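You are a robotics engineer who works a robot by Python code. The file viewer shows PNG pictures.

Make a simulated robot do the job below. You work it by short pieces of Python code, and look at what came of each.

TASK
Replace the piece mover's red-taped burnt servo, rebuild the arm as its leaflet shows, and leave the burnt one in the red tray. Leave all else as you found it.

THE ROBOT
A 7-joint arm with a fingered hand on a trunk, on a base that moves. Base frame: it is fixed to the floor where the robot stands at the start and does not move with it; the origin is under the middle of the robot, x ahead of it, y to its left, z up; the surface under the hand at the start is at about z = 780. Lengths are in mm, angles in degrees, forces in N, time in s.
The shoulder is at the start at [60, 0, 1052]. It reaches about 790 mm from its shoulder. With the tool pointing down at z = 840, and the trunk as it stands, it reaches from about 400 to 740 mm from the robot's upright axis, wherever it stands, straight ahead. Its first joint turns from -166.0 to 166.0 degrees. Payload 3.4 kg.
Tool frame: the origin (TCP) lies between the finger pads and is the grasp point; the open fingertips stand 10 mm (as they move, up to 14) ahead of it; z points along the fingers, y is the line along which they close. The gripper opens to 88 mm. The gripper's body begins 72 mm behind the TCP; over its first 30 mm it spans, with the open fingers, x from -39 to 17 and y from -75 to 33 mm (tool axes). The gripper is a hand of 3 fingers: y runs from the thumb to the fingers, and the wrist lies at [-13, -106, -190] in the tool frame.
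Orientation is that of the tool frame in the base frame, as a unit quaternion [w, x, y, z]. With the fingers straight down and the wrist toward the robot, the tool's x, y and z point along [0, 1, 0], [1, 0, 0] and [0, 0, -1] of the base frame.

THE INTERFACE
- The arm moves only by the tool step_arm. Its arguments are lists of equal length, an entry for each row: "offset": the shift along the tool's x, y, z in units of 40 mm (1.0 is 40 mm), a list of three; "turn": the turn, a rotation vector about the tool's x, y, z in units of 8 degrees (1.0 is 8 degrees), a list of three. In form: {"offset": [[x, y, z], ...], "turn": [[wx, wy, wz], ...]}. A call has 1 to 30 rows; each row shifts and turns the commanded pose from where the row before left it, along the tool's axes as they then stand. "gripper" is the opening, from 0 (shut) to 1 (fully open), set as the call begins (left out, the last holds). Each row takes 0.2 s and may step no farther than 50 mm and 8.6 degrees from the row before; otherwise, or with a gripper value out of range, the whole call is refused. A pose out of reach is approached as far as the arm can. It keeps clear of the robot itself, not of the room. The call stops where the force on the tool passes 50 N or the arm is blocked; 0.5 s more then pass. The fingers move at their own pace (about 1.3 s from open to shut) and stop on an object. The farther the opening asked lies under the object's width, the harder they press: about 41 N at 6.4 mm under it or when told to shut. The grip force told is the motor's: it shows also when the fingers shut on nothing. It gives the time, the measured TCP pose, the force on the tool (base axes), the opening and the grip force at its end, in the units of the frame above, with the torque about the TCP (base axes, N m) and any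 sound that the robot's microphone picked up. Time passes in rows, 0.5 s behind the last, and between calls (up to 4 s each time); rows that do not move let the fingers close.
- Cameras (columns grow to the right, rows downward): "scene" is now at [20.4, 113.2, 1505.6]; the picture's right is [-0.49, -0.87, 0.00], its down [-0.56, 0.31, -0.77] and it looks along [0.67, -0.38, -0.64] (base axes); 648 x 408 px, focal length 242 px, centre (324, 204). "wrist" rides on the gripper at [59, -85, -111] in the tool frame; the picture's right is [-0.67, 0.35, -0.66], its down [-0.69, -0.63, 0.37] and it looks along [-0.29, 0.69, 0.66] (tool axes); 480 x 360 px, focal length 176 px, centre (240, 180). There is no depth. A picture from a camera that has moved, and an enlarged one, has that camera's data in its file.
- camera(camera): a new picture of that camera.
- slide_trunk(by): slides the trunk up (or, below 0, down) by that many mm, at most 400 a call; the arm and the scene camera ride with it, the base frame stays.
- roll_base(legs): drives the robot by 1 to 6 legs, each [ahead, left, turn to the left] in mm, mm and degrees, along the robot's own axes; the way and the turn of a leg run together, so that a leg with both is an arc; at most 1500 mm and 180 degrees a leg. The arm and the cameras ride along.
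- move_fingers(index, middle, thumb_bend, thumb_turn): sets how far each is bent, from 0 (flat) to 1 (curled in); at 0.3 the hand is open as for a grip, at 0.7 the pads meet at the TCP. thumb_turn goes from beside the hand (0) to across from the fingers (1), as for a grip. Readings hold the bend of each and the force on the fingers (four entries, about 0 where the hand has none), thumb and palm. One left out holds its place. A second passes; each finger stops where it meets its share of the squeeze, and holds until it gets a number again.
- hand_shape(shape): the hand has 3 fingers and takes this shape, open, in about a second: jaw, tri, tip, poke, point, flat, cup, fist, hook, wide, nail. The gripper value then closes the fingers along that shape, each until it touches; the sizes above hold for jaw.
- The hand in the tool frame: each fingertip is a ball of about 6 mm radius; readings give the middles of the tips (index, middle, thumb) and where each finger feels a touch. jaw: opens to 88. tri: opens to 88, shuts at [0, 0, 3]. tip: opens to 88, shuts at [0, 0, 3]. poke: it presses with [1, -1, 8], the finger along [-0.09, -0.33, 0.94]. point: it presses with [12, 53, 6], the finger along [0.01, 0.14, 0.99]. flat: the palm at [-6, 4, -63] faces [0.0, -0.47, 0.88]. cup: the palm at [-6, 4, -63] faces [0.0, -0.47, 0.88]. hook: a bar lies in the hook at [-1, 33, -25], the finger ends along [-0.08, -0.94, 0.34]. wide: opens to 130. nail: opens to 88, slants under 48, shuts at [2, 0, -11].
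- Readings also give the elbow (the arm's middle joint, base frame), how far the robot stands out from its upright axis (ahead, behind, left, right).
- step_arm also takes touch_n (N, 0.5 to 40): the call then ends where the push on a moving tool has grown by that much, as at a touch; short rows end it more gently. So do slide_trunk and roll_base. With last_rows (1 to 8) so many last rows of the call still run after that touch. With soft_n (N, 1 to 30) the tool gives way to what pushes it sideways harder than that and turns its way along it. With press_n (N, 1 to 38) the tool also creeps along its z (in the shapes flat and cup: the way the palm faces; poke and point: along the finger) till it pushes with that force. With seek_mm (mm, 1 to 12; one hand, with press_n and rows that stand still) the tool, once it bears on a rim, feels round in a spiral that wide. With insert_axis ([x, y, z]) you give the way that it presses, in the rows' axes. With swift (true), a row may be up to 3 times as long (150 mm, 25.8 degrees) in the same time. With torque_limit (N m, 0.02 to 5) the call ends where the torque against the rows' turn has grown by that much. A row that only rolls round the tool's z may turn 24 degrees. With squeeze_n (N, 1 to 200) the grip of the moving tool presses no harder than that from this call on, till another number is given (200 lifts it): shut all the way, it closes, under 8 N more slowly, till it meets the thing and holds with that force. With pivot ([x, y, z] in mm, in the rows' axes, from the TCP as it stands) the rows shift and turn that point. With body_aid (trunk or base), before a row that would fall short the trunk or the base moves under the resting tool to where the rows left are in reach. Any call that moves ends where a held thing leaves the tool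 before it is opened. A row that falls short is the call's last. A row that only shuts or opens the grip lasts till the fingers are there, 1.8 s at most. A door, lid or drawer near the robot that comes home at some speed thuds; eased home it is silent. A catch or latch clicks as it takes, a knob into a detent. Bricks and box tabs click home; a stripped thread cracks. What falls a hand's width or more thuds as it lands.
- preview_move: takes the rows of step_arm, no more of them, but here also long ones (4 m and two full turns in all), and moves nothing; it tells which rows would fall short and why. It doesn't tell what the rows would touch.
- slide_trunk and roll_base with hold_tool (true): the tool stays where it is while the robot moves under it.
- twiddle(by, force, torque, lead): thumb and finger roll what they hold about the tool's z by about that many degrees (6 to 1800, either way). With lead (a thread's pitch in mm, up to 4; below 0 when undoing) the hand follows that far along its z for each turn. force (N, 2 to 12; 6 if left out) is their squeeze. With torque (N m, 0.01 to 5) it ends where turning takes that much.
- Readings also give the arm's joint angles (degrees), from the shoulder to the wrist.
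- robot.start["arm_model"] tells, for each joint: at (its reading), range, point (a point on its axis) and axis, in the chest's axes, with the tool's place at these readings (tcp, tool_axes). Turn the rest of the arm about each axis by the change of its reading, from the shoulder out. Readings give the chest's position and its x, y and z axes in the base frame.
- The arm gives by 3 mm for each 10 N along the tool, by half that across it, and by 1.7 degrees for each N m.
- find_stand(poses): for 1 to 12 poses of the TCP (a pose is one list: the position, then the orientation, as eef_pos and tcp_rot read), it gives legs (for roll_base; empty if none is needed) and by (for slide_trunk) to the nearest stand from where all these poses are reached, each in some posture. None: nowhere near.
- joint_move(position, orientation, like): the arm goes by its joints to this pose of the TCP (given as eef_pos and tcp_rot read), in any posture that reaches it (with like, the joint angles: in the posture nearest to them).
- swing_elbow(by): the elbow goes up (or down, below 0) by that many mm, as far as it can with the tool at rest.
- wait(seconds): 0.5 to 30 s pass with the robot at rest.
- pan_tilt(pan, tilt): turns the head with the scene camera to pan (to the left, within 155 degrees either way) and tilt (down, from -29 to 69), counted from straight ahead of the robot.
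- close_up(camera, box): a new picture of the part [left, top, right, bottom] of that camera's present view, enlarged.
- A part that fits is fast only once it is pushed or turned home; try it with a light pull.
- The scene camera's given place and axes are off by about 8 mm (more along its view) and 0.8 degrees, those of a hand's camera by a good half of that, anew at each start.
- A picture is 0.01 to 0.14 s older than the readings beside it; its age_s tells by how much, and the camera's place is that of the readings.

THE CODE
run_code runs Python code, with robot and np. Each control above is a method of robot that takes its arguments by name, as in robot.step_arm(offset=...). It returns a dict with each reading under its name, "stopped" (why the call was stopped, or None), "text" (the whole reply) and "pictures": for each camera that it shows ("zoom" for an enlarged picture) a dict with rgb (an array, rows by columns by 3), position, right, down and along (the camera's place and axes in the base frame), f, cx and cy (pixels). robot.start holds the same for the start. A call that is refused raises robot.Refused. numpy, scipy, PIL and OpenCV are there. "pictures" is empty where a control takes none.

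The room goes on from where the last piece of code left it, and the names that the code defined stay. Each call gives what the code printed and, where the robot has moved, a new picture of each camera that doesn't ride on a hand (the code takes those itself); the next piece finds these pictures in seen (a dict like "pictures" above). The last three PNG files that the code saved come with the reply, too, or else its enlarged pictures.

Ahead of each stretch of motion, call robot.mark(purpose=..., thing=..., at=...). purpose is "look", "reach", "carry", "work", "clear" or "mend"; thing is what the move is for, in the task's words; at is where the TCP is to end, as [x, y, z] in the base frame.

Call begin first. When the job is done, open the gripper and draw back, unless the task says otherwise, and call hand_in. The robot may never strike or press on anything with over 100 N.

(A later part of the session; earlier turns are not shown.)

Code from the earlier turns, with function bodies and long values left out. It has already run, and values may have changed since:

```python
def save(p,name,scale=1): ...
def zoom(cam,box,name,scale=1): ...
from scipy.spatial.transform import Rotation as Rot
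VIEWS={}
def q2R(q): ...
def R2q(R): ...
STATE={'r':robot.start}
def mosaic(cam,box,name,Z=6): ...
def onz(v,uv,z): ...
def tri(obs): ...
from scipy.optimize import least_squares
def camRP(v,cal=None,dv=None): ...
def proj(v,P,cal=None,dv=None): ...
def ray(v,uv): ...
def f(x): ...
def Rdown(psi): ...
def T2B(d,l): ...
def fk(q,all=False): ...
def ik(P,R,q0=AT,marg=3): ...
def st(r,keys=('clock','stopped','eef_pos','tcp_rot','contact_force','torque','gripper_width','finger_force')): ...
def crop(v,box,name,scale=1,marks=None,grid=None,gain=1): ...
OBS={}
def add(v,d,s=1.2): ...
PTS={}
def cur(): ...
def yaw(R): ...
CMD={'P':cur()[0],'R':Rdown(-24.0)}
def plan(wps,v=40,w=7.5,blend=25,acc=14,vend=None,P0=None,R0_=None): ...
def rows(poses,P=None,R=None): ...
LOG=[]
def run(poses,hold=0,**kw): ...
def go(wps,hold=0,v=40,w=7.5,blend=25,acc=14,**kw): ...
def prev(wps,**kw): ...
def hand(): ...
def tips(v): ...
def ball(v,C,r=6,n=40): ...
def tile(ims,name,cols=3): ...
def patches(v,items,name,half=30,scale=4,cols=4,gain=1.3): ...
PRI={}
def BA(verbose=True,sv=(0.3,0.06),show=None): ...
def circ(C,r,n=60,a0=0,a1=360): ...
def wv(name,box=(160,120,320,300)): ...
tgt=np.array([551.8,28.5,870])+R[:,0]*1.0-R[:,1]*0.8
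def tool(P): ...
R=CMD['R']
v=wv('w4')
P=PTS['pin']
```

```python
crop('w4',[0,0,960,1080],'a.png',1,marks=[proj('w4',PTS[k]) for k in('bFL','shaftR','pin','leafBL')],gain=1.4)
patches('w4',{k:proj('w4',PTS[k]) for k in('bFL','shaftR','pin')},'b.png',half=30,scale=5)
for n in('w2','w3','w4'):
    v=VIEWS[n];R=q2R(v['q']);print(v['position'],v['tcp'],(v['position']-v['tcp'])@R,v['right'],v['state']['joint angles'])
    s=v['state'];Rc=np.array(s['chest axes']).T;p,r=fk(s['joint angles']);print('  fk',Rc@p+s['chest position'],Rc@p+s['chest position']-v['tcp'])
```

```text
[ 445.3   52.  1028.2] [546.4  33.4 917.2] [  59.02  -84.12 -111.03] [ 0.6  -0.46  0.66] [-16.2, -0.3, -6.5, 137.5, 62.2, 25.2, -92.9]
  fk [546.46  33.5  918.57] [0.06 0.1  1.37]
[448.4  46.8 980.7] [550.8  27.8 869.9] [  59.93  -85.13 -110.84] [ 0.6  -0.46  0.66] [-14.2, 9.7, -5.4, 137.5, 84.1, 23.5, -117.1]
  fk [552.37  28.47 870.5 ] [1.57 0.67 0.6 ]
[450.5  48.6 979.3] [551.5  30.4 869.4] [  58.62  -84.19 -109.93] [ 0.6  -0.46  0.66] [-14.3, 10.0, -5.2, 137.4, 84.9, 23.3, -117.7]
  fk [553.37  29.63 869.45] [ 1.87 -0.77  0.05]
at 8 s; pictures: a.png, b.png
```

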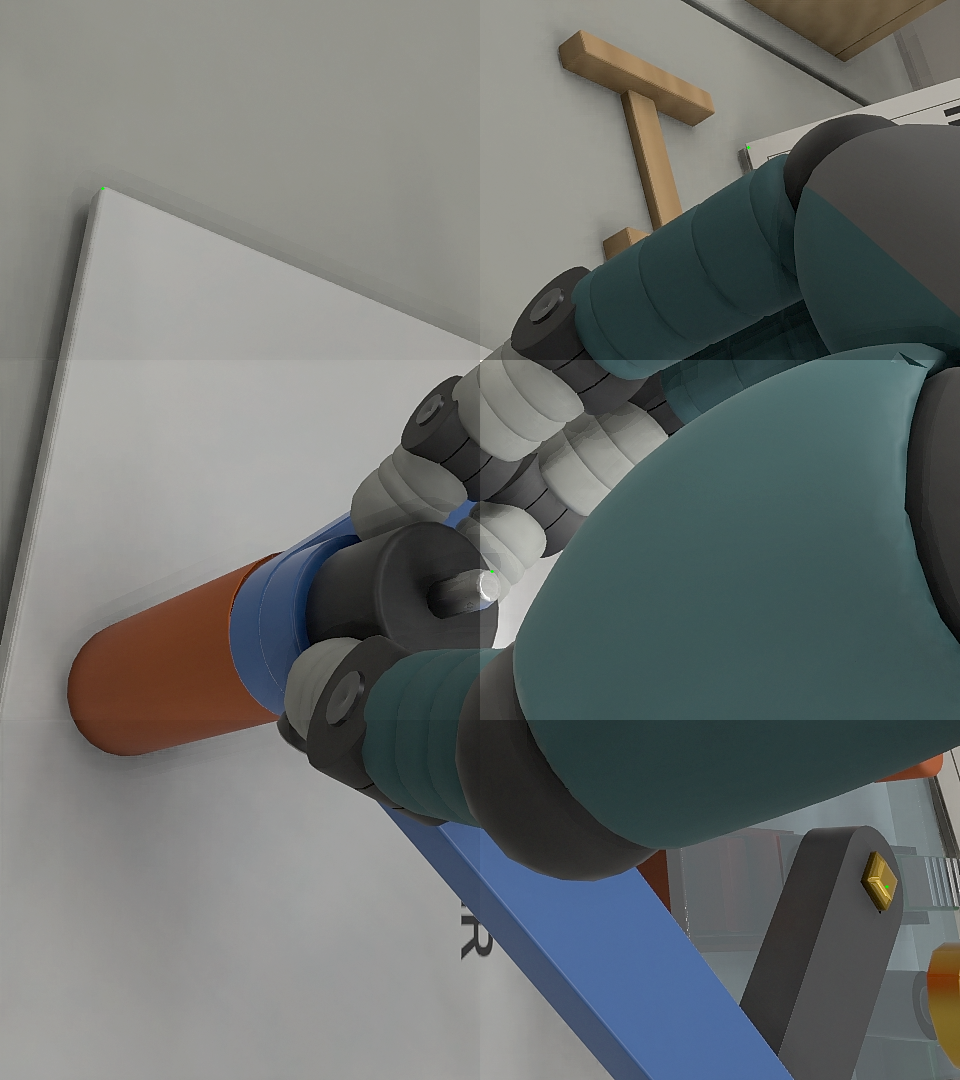

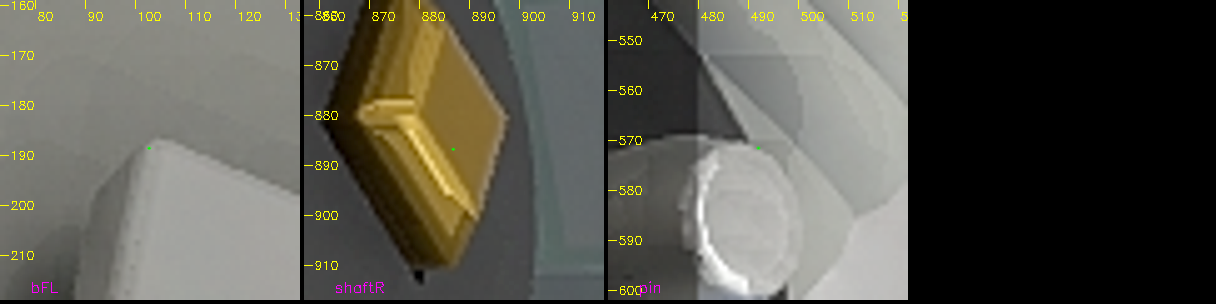

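```python
R=CMD['R'];P=CMD['P'].copy();GR={'pin':(P.copy(),R.copy())}
robot.mark(purpose='carry',thing='centre pin, to the socket of the wooden stand',at=[536.7,-349,825])
go([(P+R[:,1]*1.3+[0,0,6],R),(P+R[:,1]*1.3+[0,0,58],R)],v=8,acc=4,blend=3,touch_n=10);hand()
v=wv('w5')
crop(v,[0,0,960,1080],'a.png',1,marks=[ball(v,c) for c in tips(v)],gain=1.4)
v=mosaic('scene',[200,250,308,318],'s5');crop(v,[0,0,648,408],'b.png',2)
```

```text
t 11.0 stop: None | P [553.3  30.1 927.2] yaw 24.91 tilt [-0.03 -0.25] err [ 1.08 -0.58  0.2 ] F [0.9, 0.4, 0.3] T [-0.01, -0.02, -0.02] w 11.5 ff 10.1
  >> ['touch: [[3.7, 5.9, 2.6], [-6.9, 5.7, 3.1], [-1.3, -12.2, 2.2]]', "joints allow a turn about the tool's z of: [10.0, -190.0]"]
{'gripper_width': 11.5, 'finger_force': 10.1, 'shape': 'jaw', 'bend': [0.68, 0.67, 0.61, 1.0], 'finger forces': [7.4, 5.2, 0.1, 0.1, 10.3, 0.0], 'fingertips': [[5.5, 8.2, 2.6], [-8.9, 10.3, 3.4], [-0.5, -16.8, 2.2]], 'touch': [[3.7, 5.9, 2.6], [-6.9, 5.7, 3.1], [-1.3, -12.2, 2.2]], 'joint angles': [-15.9, -0.7, -6.6, 135.5, 58.0, 26.6, -88.6], 'elbow': [223.0, 36.8, 1312.0], "joints allow a turn about the tool's z of": [10.0, -190.0], 'trunk travel left (down, up)': [-525.0, 65.0], 'robot x, y, heading': [138.3, 69.0, -23.9], 'chest position': [141.0, 69.6, 1051.6]}
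at 11 s; pictures: scene, a.png, b.png
```

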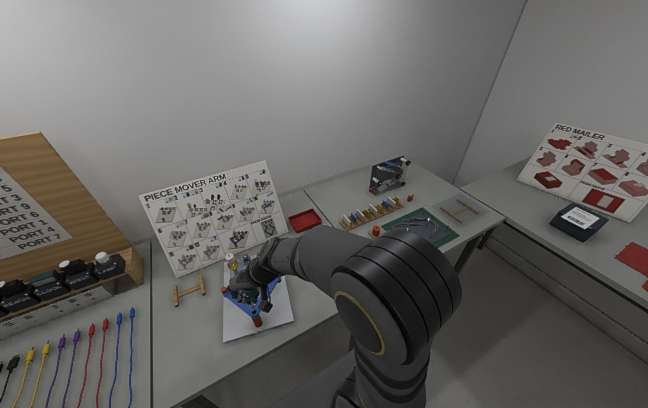

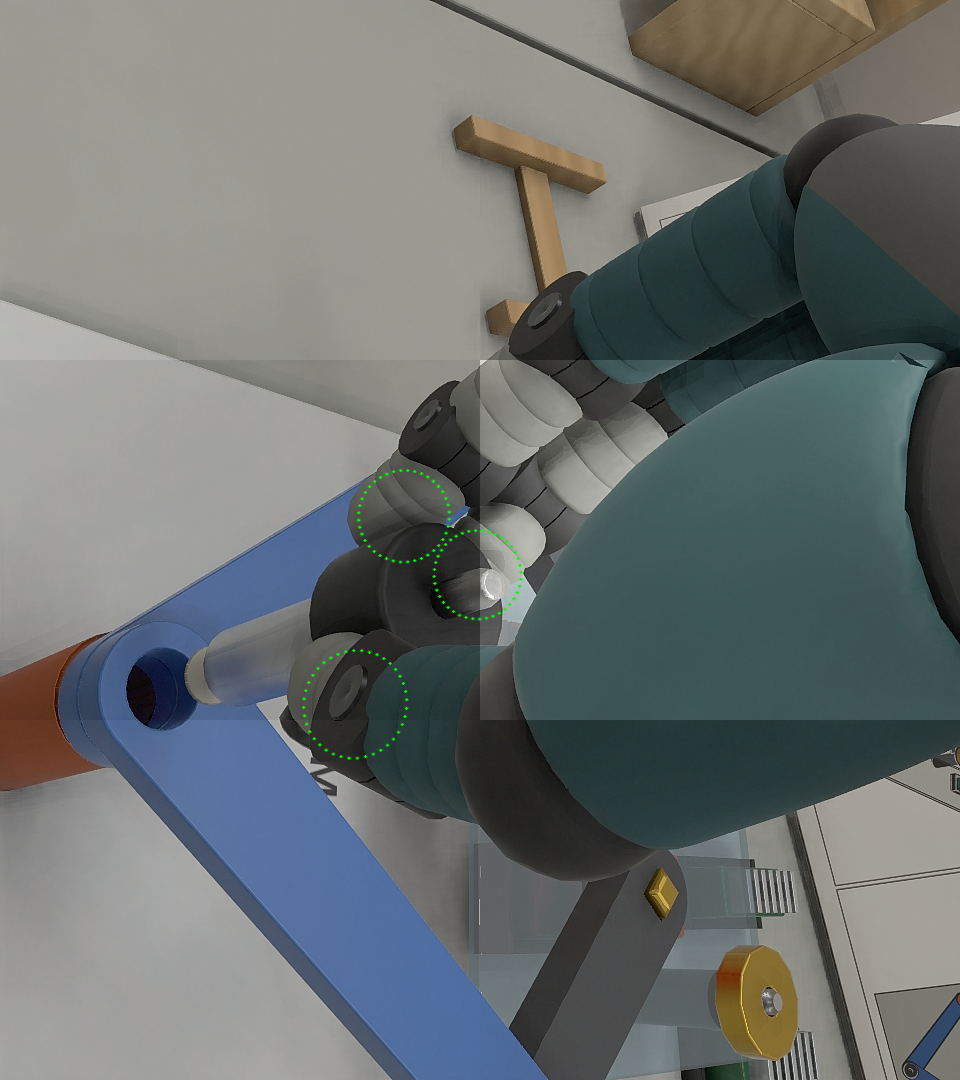

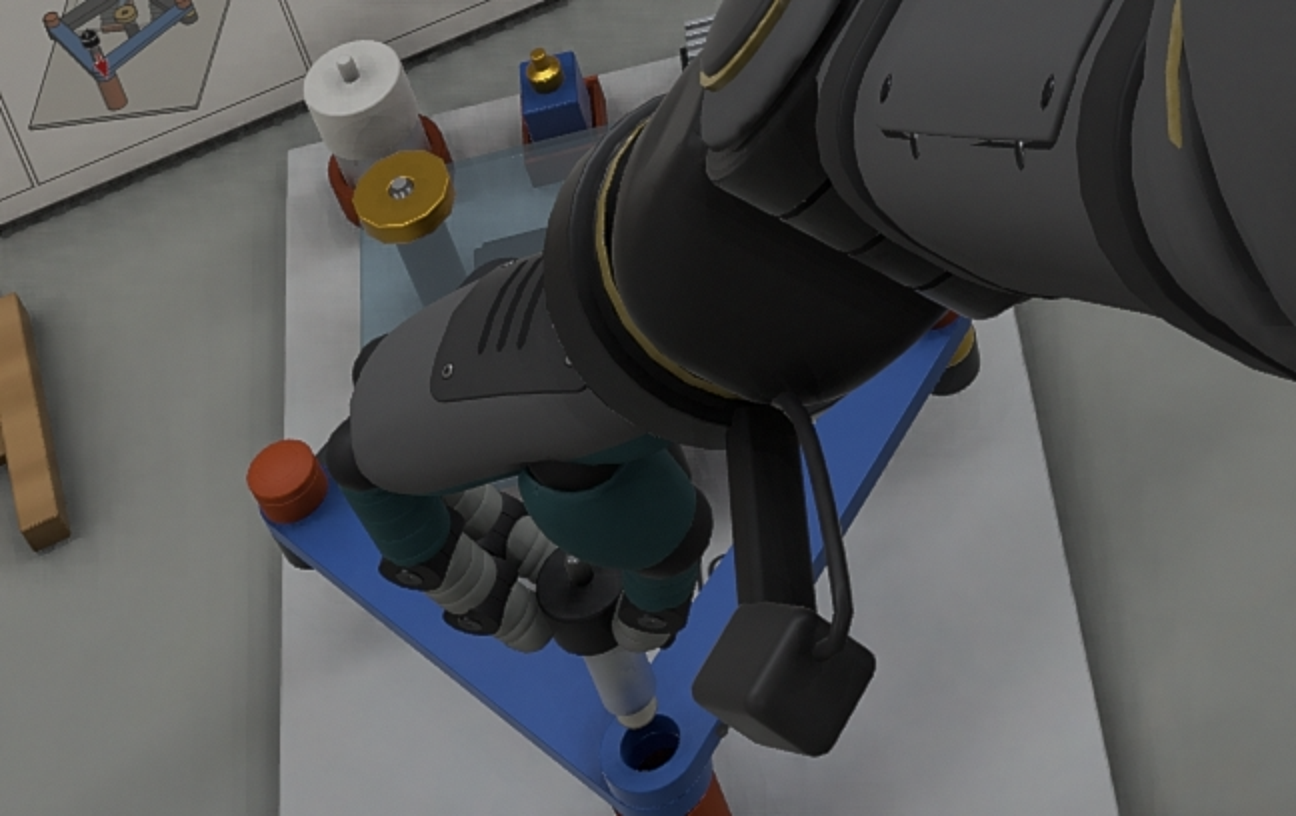

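```python
np.set_printoptions(precision=3)
for n in('w0','w1','w2','w3','w4','w5'):
    v=VIEWS[n];R=q2R(v['q']);Rc=np.stack([v['right'],v['down'],v['along']],1)
    print(n,(v['position']-v['tcp'])@R,np.degrees(Rot.from_matrix(R.T@Rc).as_rotvec()),v['q'],np.degrees(R[:2,2]),yaw(R))
for n in('s1','s2','s5'):
    v=VIEWS[n];print(v['position'],v['right'],v['along'],v['state']['chest position'])
np.set_printoptions(precision=2)
```

```text
w0 [  59.   -84.3 -112. ] [-41.646  46.838 130.78 ] [0.    0.707 0.707 0.   ] [0. 0.] 0.0
w1 [  60.592  -84.969 -110.4  ] [-41.781  46.985 130.768] [0.    0.839 0.545 0.   ] [0. 0.] -23.985876490760745
w2 [  59.024  -84.117 -111.035] [-41.704  46.97  130.751] [ 0.001  0.538  0.843 -0.002] [-0.027 -0.255] 24.907960810537286
w3 [  59.935  -85.127 -110.836] [-41.791  46.961 130.72 ] [ 0.001  0.538  0.843 -0.002] [-0.027 -0.255] 24.907960810537286
w4 [  58.623  -84.192 -109.933] [-41.72   46.942 130.68 ] [ 0.001  0.538  0.843 -0.002] [-0.027 -0.255] 24.907960810537286
w5 [  60.463  -85.323 -111.537] [-41.795  46.94  130.648] [ 0.001  0.538  0.843 -0.002] [-0.027 -0.255] 24.907960810537286
[ 204.2  163.6 1505.7] [-0.802 -0.597 -0.   ] [ 0.459 -0.616 -0.64 ] [139.0, 69.4, 1052.2]
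[ 204.9  163.9 1505.6] [-0.802 -0.598  0.   ] [ 0.459 -0.616 -0.64 ] [139.5, 69.6, 1052.2]
[ 204.9  163.9 1505.6] [-0.802 -0.598  0.   ] [ 0.459 -0.616 -0.64 ] [141.0, 69.6, 1051.6]
at 11 s; pictures: none, as the robot has not moved
```

```python
CT=np.array([59.4,-84.8,-111.0]);CR=Rot.from_rotvec(np.radians([-41.74,46.94,130.72])).as_matrix()
def camR(v):
    R=np.stack([v['right'],v['down'],v['along']],1).astype(float);U,_,Vt=np.linalg.svd(R);return U@Vt
cm={'w2':[545.7,34.3,918],'w3':[550.65,29.07,870],'w4':GR['pin'][0],'w5':CMD['P'].copy()}
errs=[]
for n,c in cm.items():
    v=VIEWS[n];v['rawpos']=v['position'].copy();R=camR(v)@CR.T
    errs+=[v['tcp']-c,v['position']-R@CT-c]
errs=np.array(errs);print(errs,errs.mean(0),errs.std(0));e=errs.mean(0)
for n,c in cm.items():
    v=VIEWS[n];v['R']=camR(v)@CR.T;v['tcp']=c+e;v['position']=v['tcp']+v['R']@CT
for n in('w0','w1'):
    v=VIEWS[n];v['R']=camR(v)@CR.T;v['tcp']=(v['tcp']+v['position']-v['R']@CT)/2;v['position']=v['tcp']+v['R']@CT
CMD['P']=CMD['P']+e;CMD['R']=VIEWS['w5']['R'];CMD['var']=0.25**2;CMD['camused']=True
GR['pin']=(GR['pin'][0]+e,VIEWS['w4']['R'])
def kf(meas,s=0.6):
    K=CMD['var']/(CMD['var']+s*s);CMD['P']=CMD['P']+K*(meas-CMD['P']);CMD['var']*=1-K
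def run(poses,hold=0,free=None,**kw):
    poses=list(poses)+[poses[-1] if poses else (CMD['P'],CMD['R'])]*hold
    while poses:
        ch,poses=poses[:30],poses[30:]
        off,tr=rows(ch)
        r=robot.step_arm(offset=off,turn=tr,**kw);STATE['r']=r;LOG.append({k:x for k,x in r.items() if k!='pictures'})
        CMD['var']+=(0.004*np.linalg.norm(ch[-1][0]-CMD['P']))**2+0.05**2+(0.01*np.degrees(Rot.from_matrix(CMD['R'].T@ch[-1][1]).magnitude()))**2
        CMD['P'],CMD['R']=ch[-1];CMD['camused']=False
        if r['stopped'] or 'press_n' in kw or 'soft_n' in kw: break
    P,R=cur();err=P-CMD['P'];F=np.array(r.get('mean force',r['contact_force']))
    if r['stopped'] or 'press_n' in kw or 'soft_n' in kw or np.linalg.norm(err)>4:
        CMD['P'],CMD['R']=P,R;CMD['var']=0.6**2
    elif np.linalg.norm(F)<2.5:
        kf(P);CMD['R']=R
    else: CMD['camused']=True
    print('t',r['clock'],'stop:',r['stopped'],'| P',P,'est',CMD['P'],'yaw %.2f'%yaw(R),'tilt',np.degrees(R[:2,2]),'err',err,'F',F,'T',r['torque'],'w',r['gripper_width'],'ff',r['finger_force'])
    ex=[l for l in r['text'].split('\n') if l.split(':')[0] not in robot.start and not l.startswith('mean force') and not l.startswith('joints allow')]
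    if ex: print('  >>',ex)
    return r
def hand():
    r=STATE['r'];print({k:r[k] for k in ('shape','bend','finger forces','fingertips','joint angles',"joints allow a turn about the tool's z of",'trunk travel left (down, up)') if k in r})
def wv(name,box=(160,120,320,300)):
    v=mosaic('wrist',list(box),name);v['rawpos']=v['position'].copy();v['R']=camR(v)@CR.T
    m=v['position']-v['R']@CT
    F=np.array(STATE['r'].get('mean force',STATE['r']['contact_force']))
    if np.linalg.norm(F)<2.5:
        if not CMD['camused']: kf(m);CMD['camused']=True;CMD['R']=v['R']
        v['tcp']=CMD['P'].copy()
    else: v['tcp']=(v['tcp']+m)/2
    v['position']=v['tcp']+v['R']@CT
    return v
def tips(v):
    if isinstance(v,str): v=VIEWS[v]
    return v['tcp']+np.array(v['state']['fingertips'])@v.get('R',q2R(v['q'])).T
T=tips('w2');PRI['i2']=(T[0],0.7);PRI['m2']=(T[1],0.7)
add('w4',dict(bFL=(105,186.5),shaftR=(884.5,876.5)),1.5)
add('w5',dict(shaftR=(663,892),studR=(776,1002),leafBL=(641,208),H_a=(472,115.5)),1.5)
add('w4',dict(H_a=(580,30.5),leafBL=(748,144.5)),1.5);add('w3',dict(H_a=(578,28.5),leafBL=(745,142)),1.5);add('w1',dict(H_a=(215,32)),1.5)
add('s5',dict(studL=(199.5,91.7),motor=(173,30),blue=(270,26.5),bBL=(144,75.5)),0.8)
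add('w5',dict(pinTop5=(488.5,584),pinTip5=(196,678)),2);add('s5',dict(pinTop5=(286.5,280),pinTip5=(319.5,358)),1.5)
BA(sv=(0.35,0.05),show=['pin','bFL','capL','capR','studL','studR','studF','i2','m2','socket','pinTop5','pinTip5','H_a','leafBL','shaftR'])
v=VIEWS['w5'];print([(PTS[k]-v['tcp'])@v['R'] for k in('pinTop5','pinTip5')])
```

```text
[[ 0.7  -0.9  -0.8 ]
 [ 1.46 -0.89 -0.8 ]
 [ 0.15 -1.27 -0.1 ]
 [-0.31 -0.98 -0.2 ]
 [ 0.46  0.27  0.4 ]
 [ 1.35 -0.12 -0.67]
 [ 1.08 -0.58  0.2 ]
 [ 0.26  0.14  0.83]] [ 0.64 -0.54 -0.14] [0.58 0.53 0.56]
rms 0.53 scene [ 3.28 -4.    2.29 -0.59 -0.52  0.65] [2.29 1.86 2.51 0.12 0.2  0.18] 
 wrist [ 3.47  0.4  14.62  0.19  0.24 -0.55] [0.62 0.58 1.   0.18 0.11 0.16] old [ 0.61 -0.73 -0.  ]
s0 [ 0.65 -0.74  0.04 -0.01 -0.02 -0.02]; s1 [ 0.04 -0.01 -0.03  0.01  0.01  0.01]; s2 [-0.05  0.03  0.    0.01 -0.   -0.  ]; s5 [-0.02 -0.01 -0.    0.01  0.    0.02]; w0 [ 0.61 -0.76  0.18 -0.02 -0.04  0.02]; w1 [-0.14  0.03 -0.08  0.01  0.01 -0.01]; w2 [ 0.13  0.2  -0.21  0.01  0.01  0.02]; w3 [ 0.14 -0.06 -0.01 -0.    0.02  0.  ]; w4 [-0.18 -0.03  0.02  0.02  0.   -0.03]; w5 [ 0.04 -0.    0.12 -0.01 -0.01 -0.01]; 
H_a [800.64 147.4  791.49] [3.  1.5 2.1] {'w5': 0.7, 'w4': 1.1, 'w3': 0.7, 'w1': 0.1} 
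bFL [592.56 121.54 788.29] [1.3 0.7 1.7] {'s1': 0.3, 's0': 0.4, 'w0': 0.5, 'w2': 1.1, 's2': 0.4, 'w3': 0.3, 'w4': 1.0} 
capL [675.21  36.62 861.68] [1.6 0.8 1.6] {'w1': 1.2, 's1': 0.3, 's0': 0.4, 'w0': 3.6} 
capR [579.44 -90.66 872.  ] [1.2 1.1 1.9] {'w1': 0.3, 'w2': 0.7} 
i2 [569.36  50.51 912.79] [0.6 0.5 0.6] {'w2': 1.4, 's2': 0.5} [-0.16 -0.27 -0.19]
leafBL [892.57  91.2  787.53] [3.  1.6 2. ] {'w1': 1.0, 's1': 0.3, 's0': 2.0, 'w0': 1.3, 's2': 0.6, 'w5': 0.7, 'w4': 0.3, 'w3': 1.3} 
m2 [575.41  37.97 913.63] [0.6 0.5 0.6] {'w2': 1.3, 's2': 1.0} [ 0.22 -0.12  0.11]
pin [551.35  28.67 882.83] [0.9 0.5 1.4] {'w1': 0.4, 's1': 0.4, 's0': 0.7, 'w0': 1.7, 'w2': 0.4, 's2': 0.3, 'w3': 0.5} 
pinTip5 [552.33  27.06 868.29] [5.3 1.5 9.7] {'w5': 0.5, 's5': 0.8} 
pinTop5 [549.77  27.58 941.7 ] [2.5 0.8 2.9] {'w5': 0.7, 's5': 1.5} 
shaftR [649.83 -80.77 845.25] [1.3 1.  1.5] {'w1': 0.2, 's1': 0.3, 's0': 0.8, 'w3': 0.5, 'w4': 1.4, 'w5': 0.7} 
socket [ 536.41 -348.46  809.22] [1.6 2.2 2.2] {'s0': 0.4, 'w0': 0.8} 
studF [642.36 -37.11 840.87] [1.6 0.9 2. ] {'w1': 0.3, 's1': 0.9, 's0': 0.3, 'w0': 4.5} 
studL [734.47 -38.43 843.6 ] [1.9 1.2 1.8] {'w1': 0.5, 's1': 0.4, 's0': 0.4, 'w0': 0.8, 's2': 0.6, 's5': 0.4} 
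studR [ 669.86 -126.32  844.03] [1.6 1.3 1.7] {'w1': 0.7, 's1': 0.1, 's0': 0.3, 'w0': 1.1, 'w2': 0.7, 'w5': 0.4} 
[array([ -1.09,  -3.91, -14.83]), array([-2.28, -1.66, 58.58])]
at 11 s; pictures: none, as the robot has not moved
```

```python
R=Rdown(-40);S=PTS['socket']
tg=np.array([S[0],S[1],873])-R@np.array([-1.5,-3,0])
go([([548,-120,932],Rdown(-3)),([tg[0]+2,tg[1]+15,915],R),(tg,R)],blend=40);hand()
v=wv('w6',(80,60,320,360))
crop(v,[0,0,1440,1800],'a.png',0.8,marks=[proj(v,circ(S,7,30))],gain=1.3)
v=mosaic('scene',[280,190,388,258],'s6');crop(v,[0,0,648,408],'b.png',2)
```

```text
t 14.1 stop: None | P [ 540.3 -349.   871.5] est [ 540.23 -349.03  871.67] yaw -39.95 tilt [0.01 0.26] err [ 0.63  0.24 -1.5 ] F [ 0.4 -0.3  0.3] T [0.02, 0.0, 0.02] w 9.8 ff 10.8
  >> ['touch: [[3.4, 5.3, 3.6], [-8.2, 6.0, 4.0], [-0.3, -11.9, 3.5]]']
{'shape': 'jaw', 'bend': [0.68, 0.66, 0.62, 1.0], 'finger forces': [6.6, 5.3, 0.1, 0.1, 9.9, 0.0], 'fingertips': [[5.5, 8.2, 2.6], [-9.8, 9.4, 4.1], [-0.5, -16.8, 2.2]], 'joint angles': [9.8, 35.9, -23.4, 99.6, 65.6, 20.7, -66.2], "joints allow a turn about the tool's z of": [130.0, -90.0], 'trunk travel left (down, up)': [-525.0, 65.0]}
at 14 s; pictures: scene, a.png, b.png
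```

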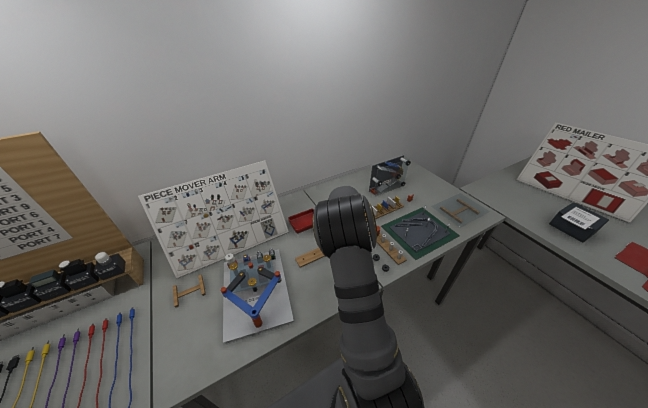

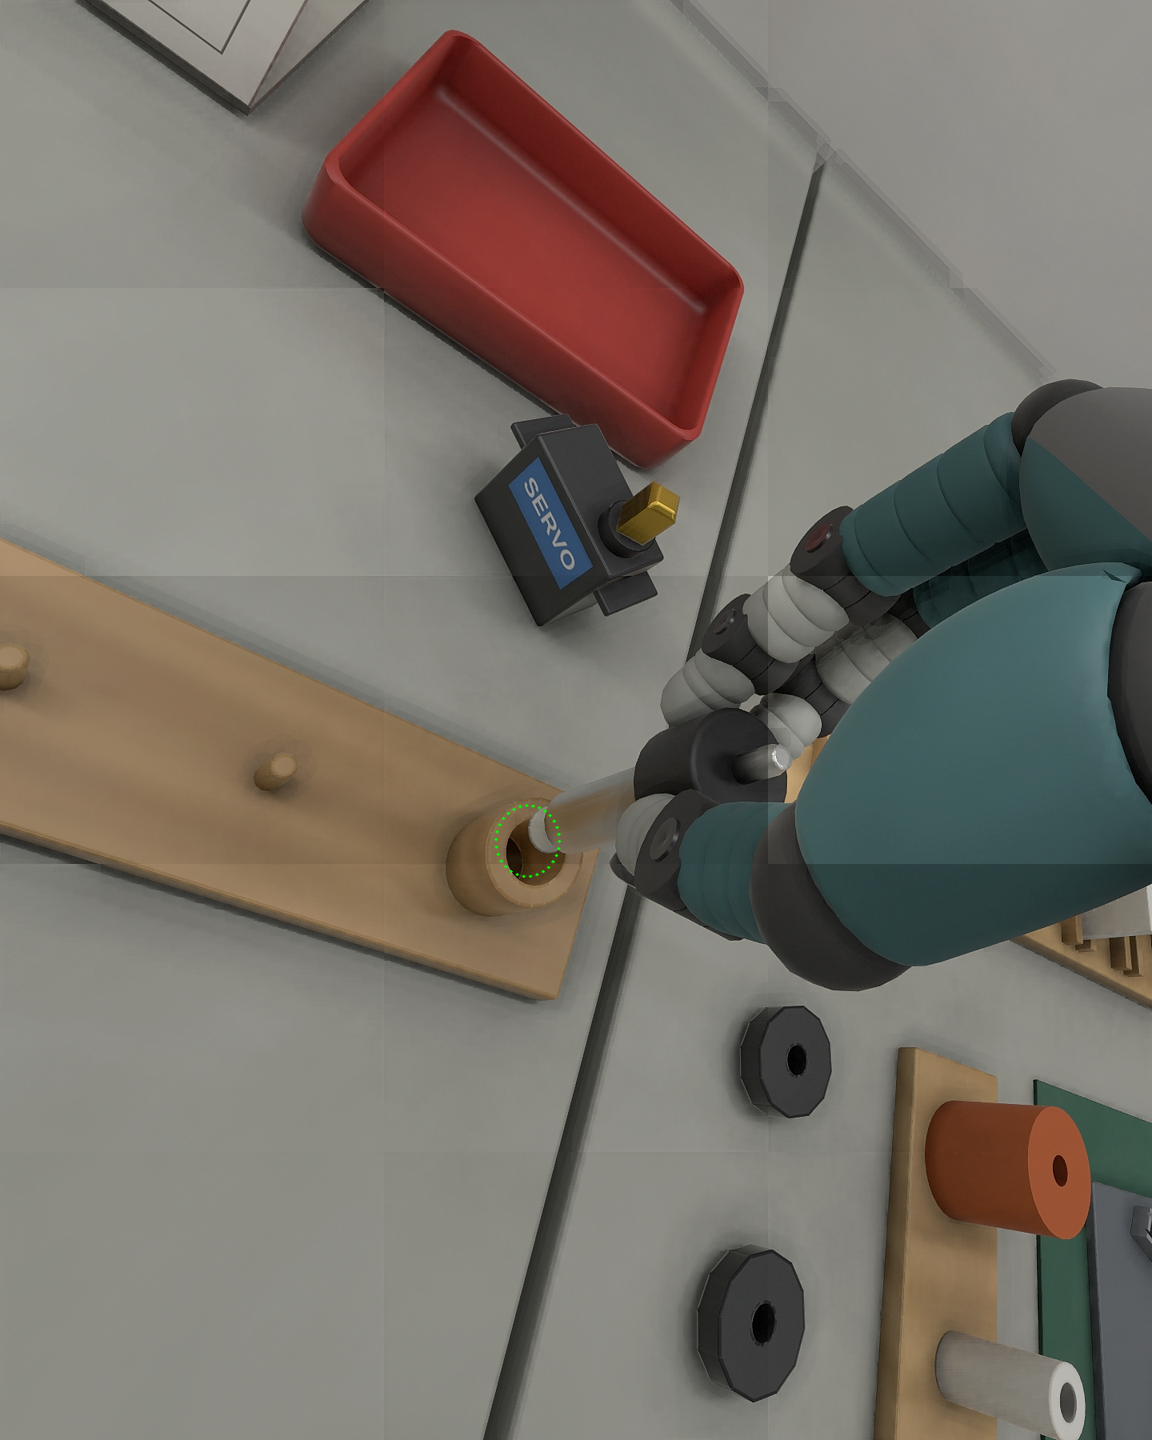

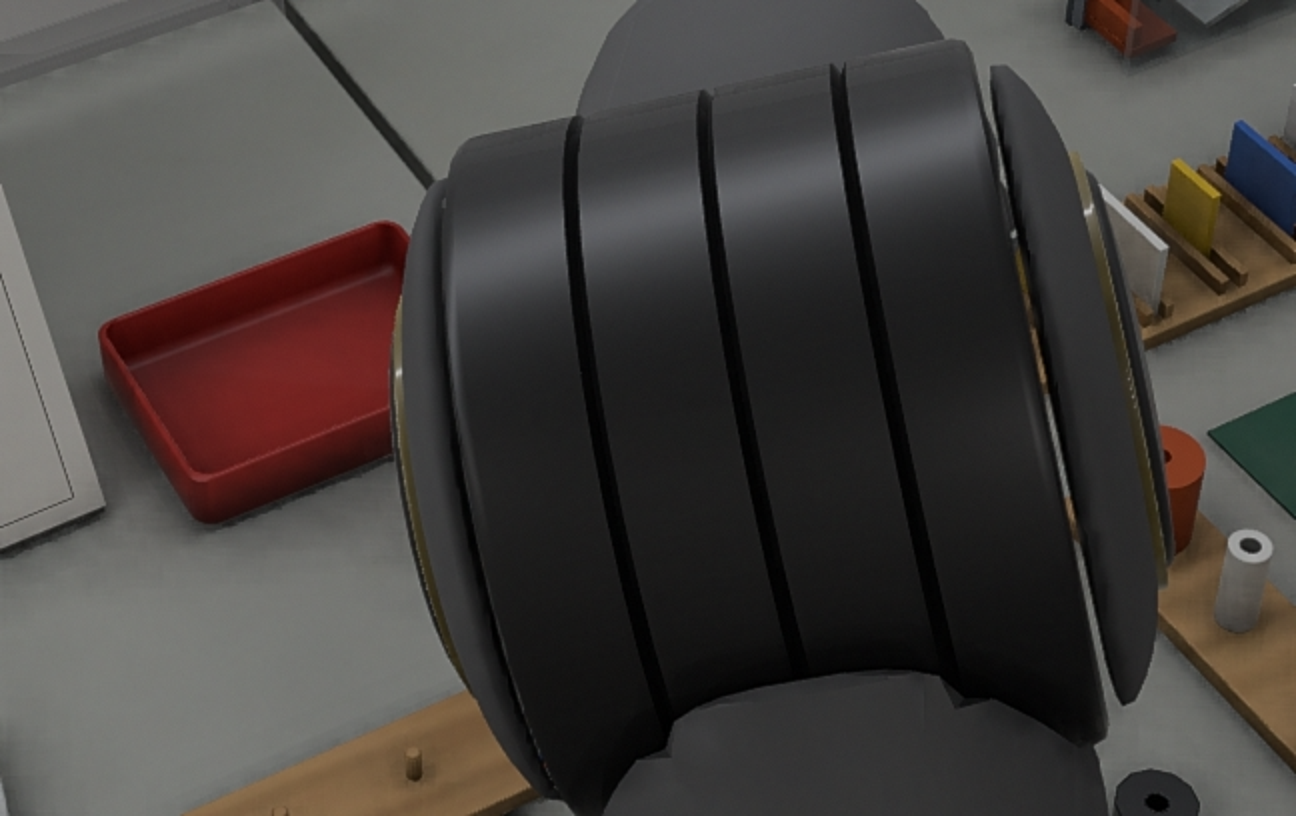

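```python
v=mosaic('scene',[160,220,376,356],'s6b');crop(v,[0,0,1296,816],'b.png',1)
crop('w6',[540,860,1020,1180],'a.png',2.5,gain=1.3,grid=20)
patches('w6',{k:np.array(x)/0.8 for k,x in dict(spare=(667,497),leafBR=(250,108),disc=(797,1060),peg3=(282,767),peg2=(12,660),standFR=(556,998)).items()},'c.png',half=30,scale=5,cols=3)
```

```text
at 14 s; pictures: b.png, a.png, c.png
```

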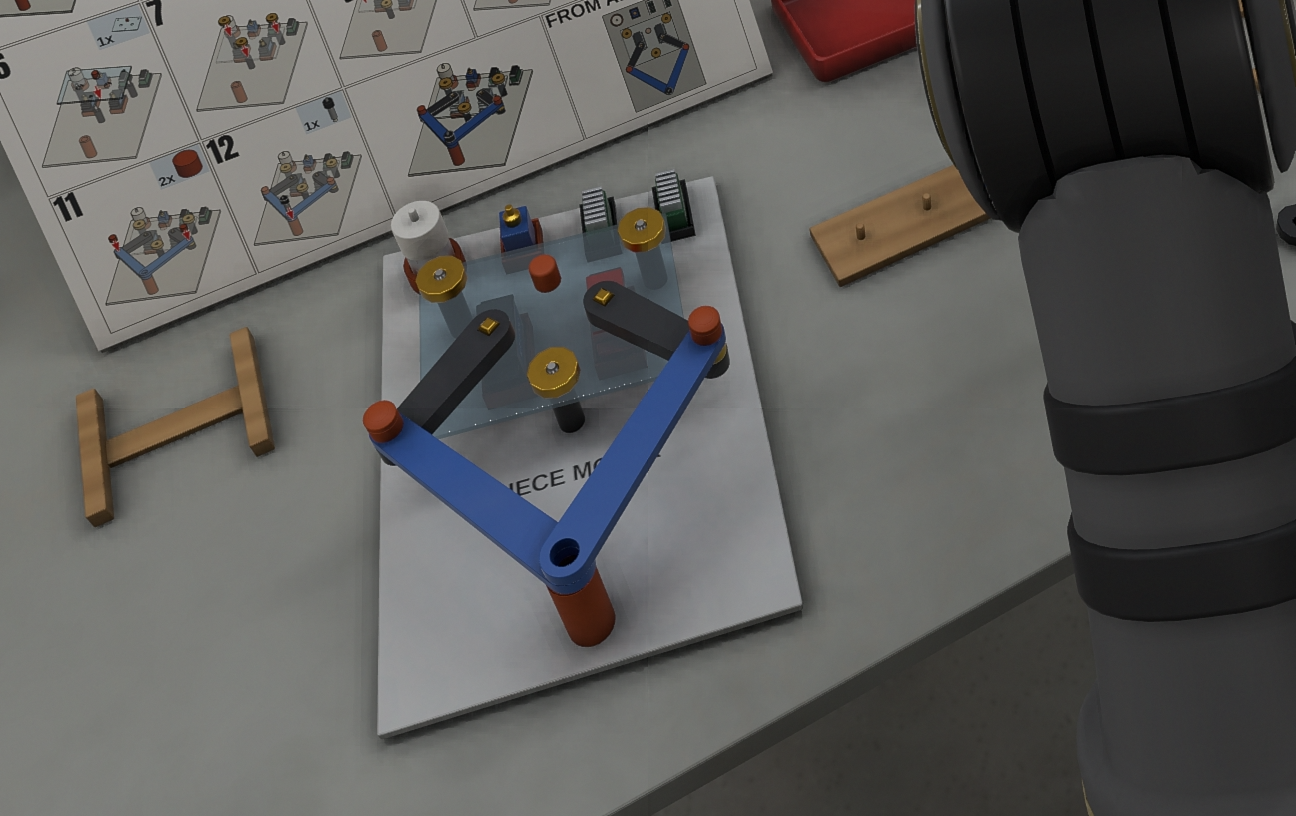

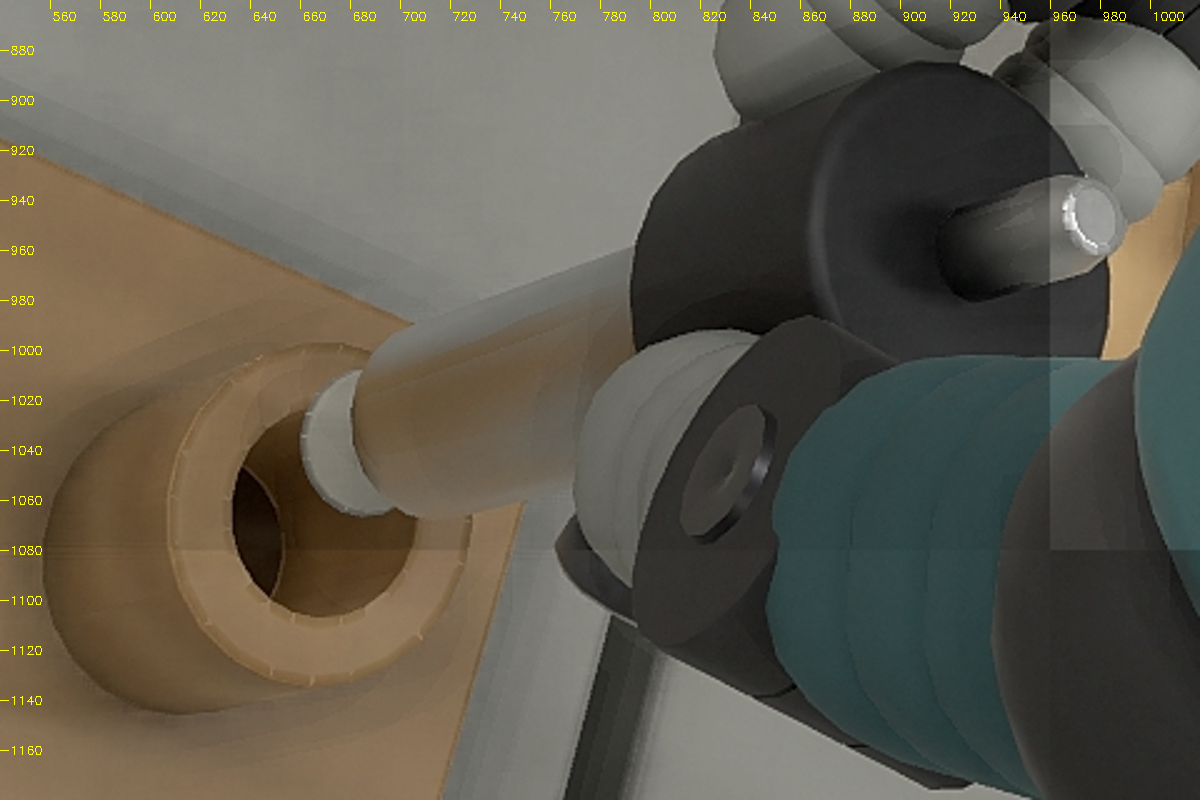

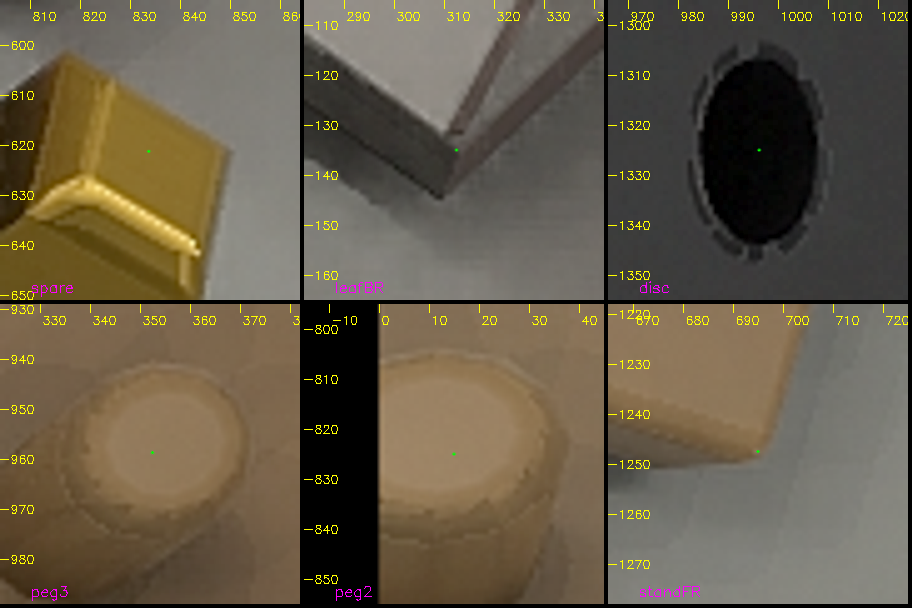

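```python
add('w6',dict(socket=(669.5,1064),spare=(833.5,623),leafBR=(310.5,132),disc=(996,1325),peg3=(354,956),peg2=(11,821)),1.3)
add('s0',dict(disc=(1063,405)),1);add('w0',dict(disc=(1011,1659),peg3=(862,1278)),1.5)
add('s6',dict(peg2=(207,375.5),leafBR=(52.5,253.5),disc=(578,401)),1)
add('s6b',dict(peg2=(926.5,196),peg1=(860,226),bBR=(713,177),bFR=(801.5,604),bFL=(377.5,735),bBL=(383,256),leafBR=(773,73),leafBL=(102,349),capR=(704,319),capL=(380,415),studL=(439.5,272.5),studF=(551.5,365.5),studR=(640,223),shaftL=(488,324),shaftR=(603,295),knob=(543,266),H_a=(77,396)),1)
add('w1',dict(peg1=(1415,1328)),2)
BA(sv=(0.35,0.05),show=['pin','bFL','capL','capR','studL','studR','studF','socket','spare','peg1','peg2','peg3','disc','leafBR'])
def curvedist(C2,uv):
    a=C2[:-1];d=C2[1:]-a;t=np.clip(((uv-a)*d).sum(1)/np.maximum((d*d).sum(1),1e-9),0,1);e=uv-(a+t[:,None]*d);i=np.argmin((e*e).sum(1))
    s=np.sign(d[i,0]*e[i,1]-d[i,1]*e[i,0]) or 1
    return s*np.hypot(*e[i])
def fitpts(model,picks,x0,sd,sig=1.0,pr=True):
    x0=np.array(x0,float);sd=np.array(sd,float)
    def f(x):
        M=model(x);res=[]
        for v,k,uvs in picks:
            c=np.array(M[k]);C2=proj(v,c)
            for uv in np.reshape(uvs,(-1,2)):
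                if c.ndim==1: res+=list((C2-uv)/sig)
                else: res.append(curvedist(C2,uv)/sig)
        return np.r_[res,(x-x0)/sd]
    s=least_squares(f,x0,loss='soft_l1',f_scale=1.5,diff_step=None,x_scale=np.minimum(sd,1))
    cov=np.linalg.inv(s.jac.T@s.jac)
    if pr: print('fit',s.x,'sd',np.sqrt(np.diag(cov)),'\n res',np.round(s.fun[:-len(x0)]*sig,1))
    return s.x
def ring(C,r,Rm=np.eye(3),n=73):
    t=np.linspace(0,2*np.pi,n);return np.array(C)+(r*np.stack([np.cos(t),np.sin(t),0*t],1))@Rm.T
def tiltR(a,b): return Rot.from_rotvec(np.radians([a,b,0])).as_matrix()
def pinmodel(x):
    Rm=tiltR(x[3],x[4]);z=Rm[:,2];T=x[:3]
    return dict(top=T,h1=ring(T-10.5*z,10,Rm),h0=ring(T-23.5*z,10,Rm),s=ring(T-x[5]*z,x[7],Rm),t=ring(T-x[6]*z,x[8],Rm),tip=T-x[6]*z)
v=VIEWS['w6'];T0_=v['tcp']+v['R']@np.array([-1.5,-3,-13.5])
x=fitpts(pinmodel,[('w6','top',(976,947)),('w6','h1',[(912,884.5),(950,897),(983,970),(974,930)]),('w6','h0',[(792.5,975),(795,952),(811,925)]),('w6','s',[(681,1030),(684,1046),(700,1064),(688,1003)]),('w6','t',[(660.5,1035),(666,1054),(686,1066),(668,1015)])],np.r_[T0_,0,0,56,62,6,5],[1,1,1,1.5,1.5,10,10,.1,.3])
print('tip',pinmodel(x)['tip'],'top in tool',(x[:3]-v['tcp'])@v['R'],'tip in tool',(pinmodel(x)['tip']-v['tcp'])@v['R'])
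S=PTS['socket']
xs=fitpts(lambda x:dict(i=ring(x[:3],x[3]),o=ring(x[:3],x[4]),b=ring(x[:3]-[0,0,x[5]],x[4])),[('w6','i',[(632.5,1064),(637,1047),(660,1025),(672,1106.5),(706,1068),(696,1094),(644,1095)]),('w6','o',[(607,1070),(674,997),(665,1135),(728,1070),(620,1024)]),('w6','b',[(557,1085),(610,1145),(570,1045)])],np.r_[S,7,11,20],[1,1,.5,2,2,5])
```

```text
rms 11.98 scene [ 2.41 -2.33 -1.7  -0.43 -0.29  0.91] [1.96 1.68 1.34 0.1  0.14 0.12] 
 wrist [ 3.25  0.24 15.08  0.03  0.37 -0.31] [0.6  0.54 0.97 0.12 0.09 0.1 ] old [ 0.09  0.23 -0.02]
s0 [ 0.19  0.24 -0.02  0.02 -0.01 -0.04]; s1 [ 0.04 -0.03  0.01  0.    0.01  0.  ]; s2 [-0.09  0.01  0.03  0.    0.   -0.  ]; s5 [-0.01 -0.03  0.    0.    0.    0.01]; s6 [-0.   -0.01  0.01 -0.   -0.   -0.  ]; s6b [ 0.01  0.06 -0.03 -0.01  0.01  0.01]; w0 [ 0.06  0.09  0.22 -0.03 -0.04 -0.  ]; w1 [-0.29 -0.25  0.    0.01  0.   -0.03]; w2 [ 0.19  0.24 -0.16  0.01  0.01  0.02]; w3 [ 0.1  -0.03 -0.15 -0.    0.02  0.  ]; w4 [-0.19 -0.   -0.09  0.01  0.02 -0.02]; w5 [ 0.06  0.    0.23 -0.02 -0.02 -0.01]; w6 [ 0.13  0.16 -0.04  0.01  0.    0.02]; 
bFL [593.83 121.54 787.22] [1.  0.7 1.5] {'s1': 0.0, 's0': 0.3, 'w0': 0.5, 'w2': 1.3, 's2': 0.2, 'w3': 0.4, 'w4': 1.1, 's6b': 0.2} 
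capL [676.96  35.56 860.49] [1.2 0.7 1.4] {'w1': 1.6, 's1': 0.2, 's0': 0.4, 'w0': 3.5, 's6b': 0.5} 
capR [580.55 -92.61 869.74] [1.1 0.9 1.7] {'w1': 1.4, 'w2': 0.6, 's6b': 1.6} 
disc [ 478.02 -428.79  790.7 ] [0.8 1.2 1.6] {'w6': 0.4, 's0': 1.1, 'w0': 0.4, 's6': 150.6} 
leafBR [ 731.3  -294.51  784.09] [1.1 1.1 1.3] {'w2': 0.2, 's2': 0.9, 'w6': 0.5, 's6': 0.6, 's6b': 0.4} 
peg1 [ 594.57 -225.39  794.22] [1.8 2.3 3.5] {'s6b': 0.5, 'w1': 0.9} 
peg2 [ 574.04 -264.94  797.99] [0.7 0.7 1.6] {'w6': 0.2, 's6': 0.5, 's6b': 0.7} 
peg3 [ 555.72 -305.96  796.57] [0.7 0.8 1.6] {'w6': 0.3, 'w0': 1.1} 
pin [552.49  28.37 881.29] [0.8 0.5 1.2] {'w1': 0.4, 's1': 0.6, 's0': 0.7, 'w0': 2.3, 'w2': 0.4, 's2': 0.2, 'w3': 0.3} 
socket [ 534.5  -350.42  807.86] [0.7 1.  1.6] {'s0': 0.6, 'w0': 1.0, 'w6': 0.4} 
spare [ 607.78 -374.36  835.78] [1.1 1.4 1.7] {'s1': 0.3, 's0': 0.6, 'w0': 1.9, 's2': 0.7, 'w6': 0.4} 
studF [643.24 -38.39 839.85] [1.4 0.7 1.8] {'w1': 0.7, 's1': 0.6, 's0': 0.3, 'w0': 4.8, 's6b': 0.8} 
studL [736.3  -40.3  842.31] [1.6 0.8 1.6] {'w1': 0.6, 's1': 0.4, 's0': 0.4, 'w0': 0.7, 's2': 0.7, 's5': 0.5, 's6b': 0.1} 
studR [ 671.19 -128.55  842.16] [1.2 0.9 1.4] {'w1': 0.5, 's1': 0.1, 's0': 0.3, 'w0': 1.0, 'w2': 0.5, 'w5': 0.4, 's6b': 0.3} 
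fit [ 536.21 -347.7   886.97   -2.02   -1.31   62.5    71.78    6.01    4.82] sd [0.17 0.52 0.53 0.58 0.16 0.96 1.2  0.1  0.18] 
 res [ 0.4 -0.4 -1.5  2.2  0.2  1.5  0.3  1.4  0.1 -0.6  0.3  0.7 -0.3  0.2 -0.1 -0.5  0. ]
tip [ 537.85 -350.23  815.25] top in tool [ -1.26  -4.51 -15.84] tip in tool [-2.59 -1.36 55.86]
fit [ 534.41 -350.57  807.87    6.6    10.88   19.29] sd [0.08 0.26 0.48 0.07 0.08 0.46] 
 res [ 0.1 -0.5 -0.3  0.3 -0.1  0.7 -0.2  0.1  0.4  0.4 -0.5  0.3  0.5 -1.3 -0.2]
at 14 s; pictures: none, as the robot has not moved
```

```python
del OBS[('s6','disc')]
P=CMD['P'].copy();R=CMD['R']
d=np.array([-3.3,-0.9,0])
go([(P+d+[0,0,-3],R),(P+d+[0,0,-33],R)],v=4,acc=3,blend=2,touch_n=3);hand()
v=wv('w7')
crop(v,[0,300,700,900],'a.png',1.6,gain=1.3,grid=50)
```

```text
t 16.8 stop: stopped in row 10: the force on the tool changed by as much as was asked; the commanded pose now lies on the row's line, as far along as the tool got | P [ 536.5 -349.3  842.4] est [ 536.5 -349.3  842.4] yaw -39.95 tilt [0.01 0.26] err [-0.7   1.12  4.28] F [ 0.1 -0.2  1.2] T [-0.01, 0.03, 0.02] w 10.7 ff 12.7
  >> ['touch: [[3.1, 5.4, 2.6], [-6.7, 7.5, 4.4], [-0.6, -11.6, 1.5]]', "stopped in row 10: the force on the tool changed by as much as was asked; the commanded pose now lies on the row's line, as far along as the tool got"]
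{'shape': 'jaw', 'bend': [0.69, 0.67, 0.62, 1.0], 'finger forces': [8.9, 7.3, 0.0, 0.0, 12.9, 0.1], 'fingertips': [[5.5, 8.2, 2.6], [-9.2, 10.2, 2.8], [-0.5, -16.8, 2.2]], 'joint angles': [15.5, 38.7, -16.7, 100.0, 72.8, 16.8, -75.8], "joints allow a turn about the tool's z of": [130.0, -90.0], 'trunk travel left (down, up)': [-525.0, 65.0]}
at 17 s; pictures: scene, a.png
```

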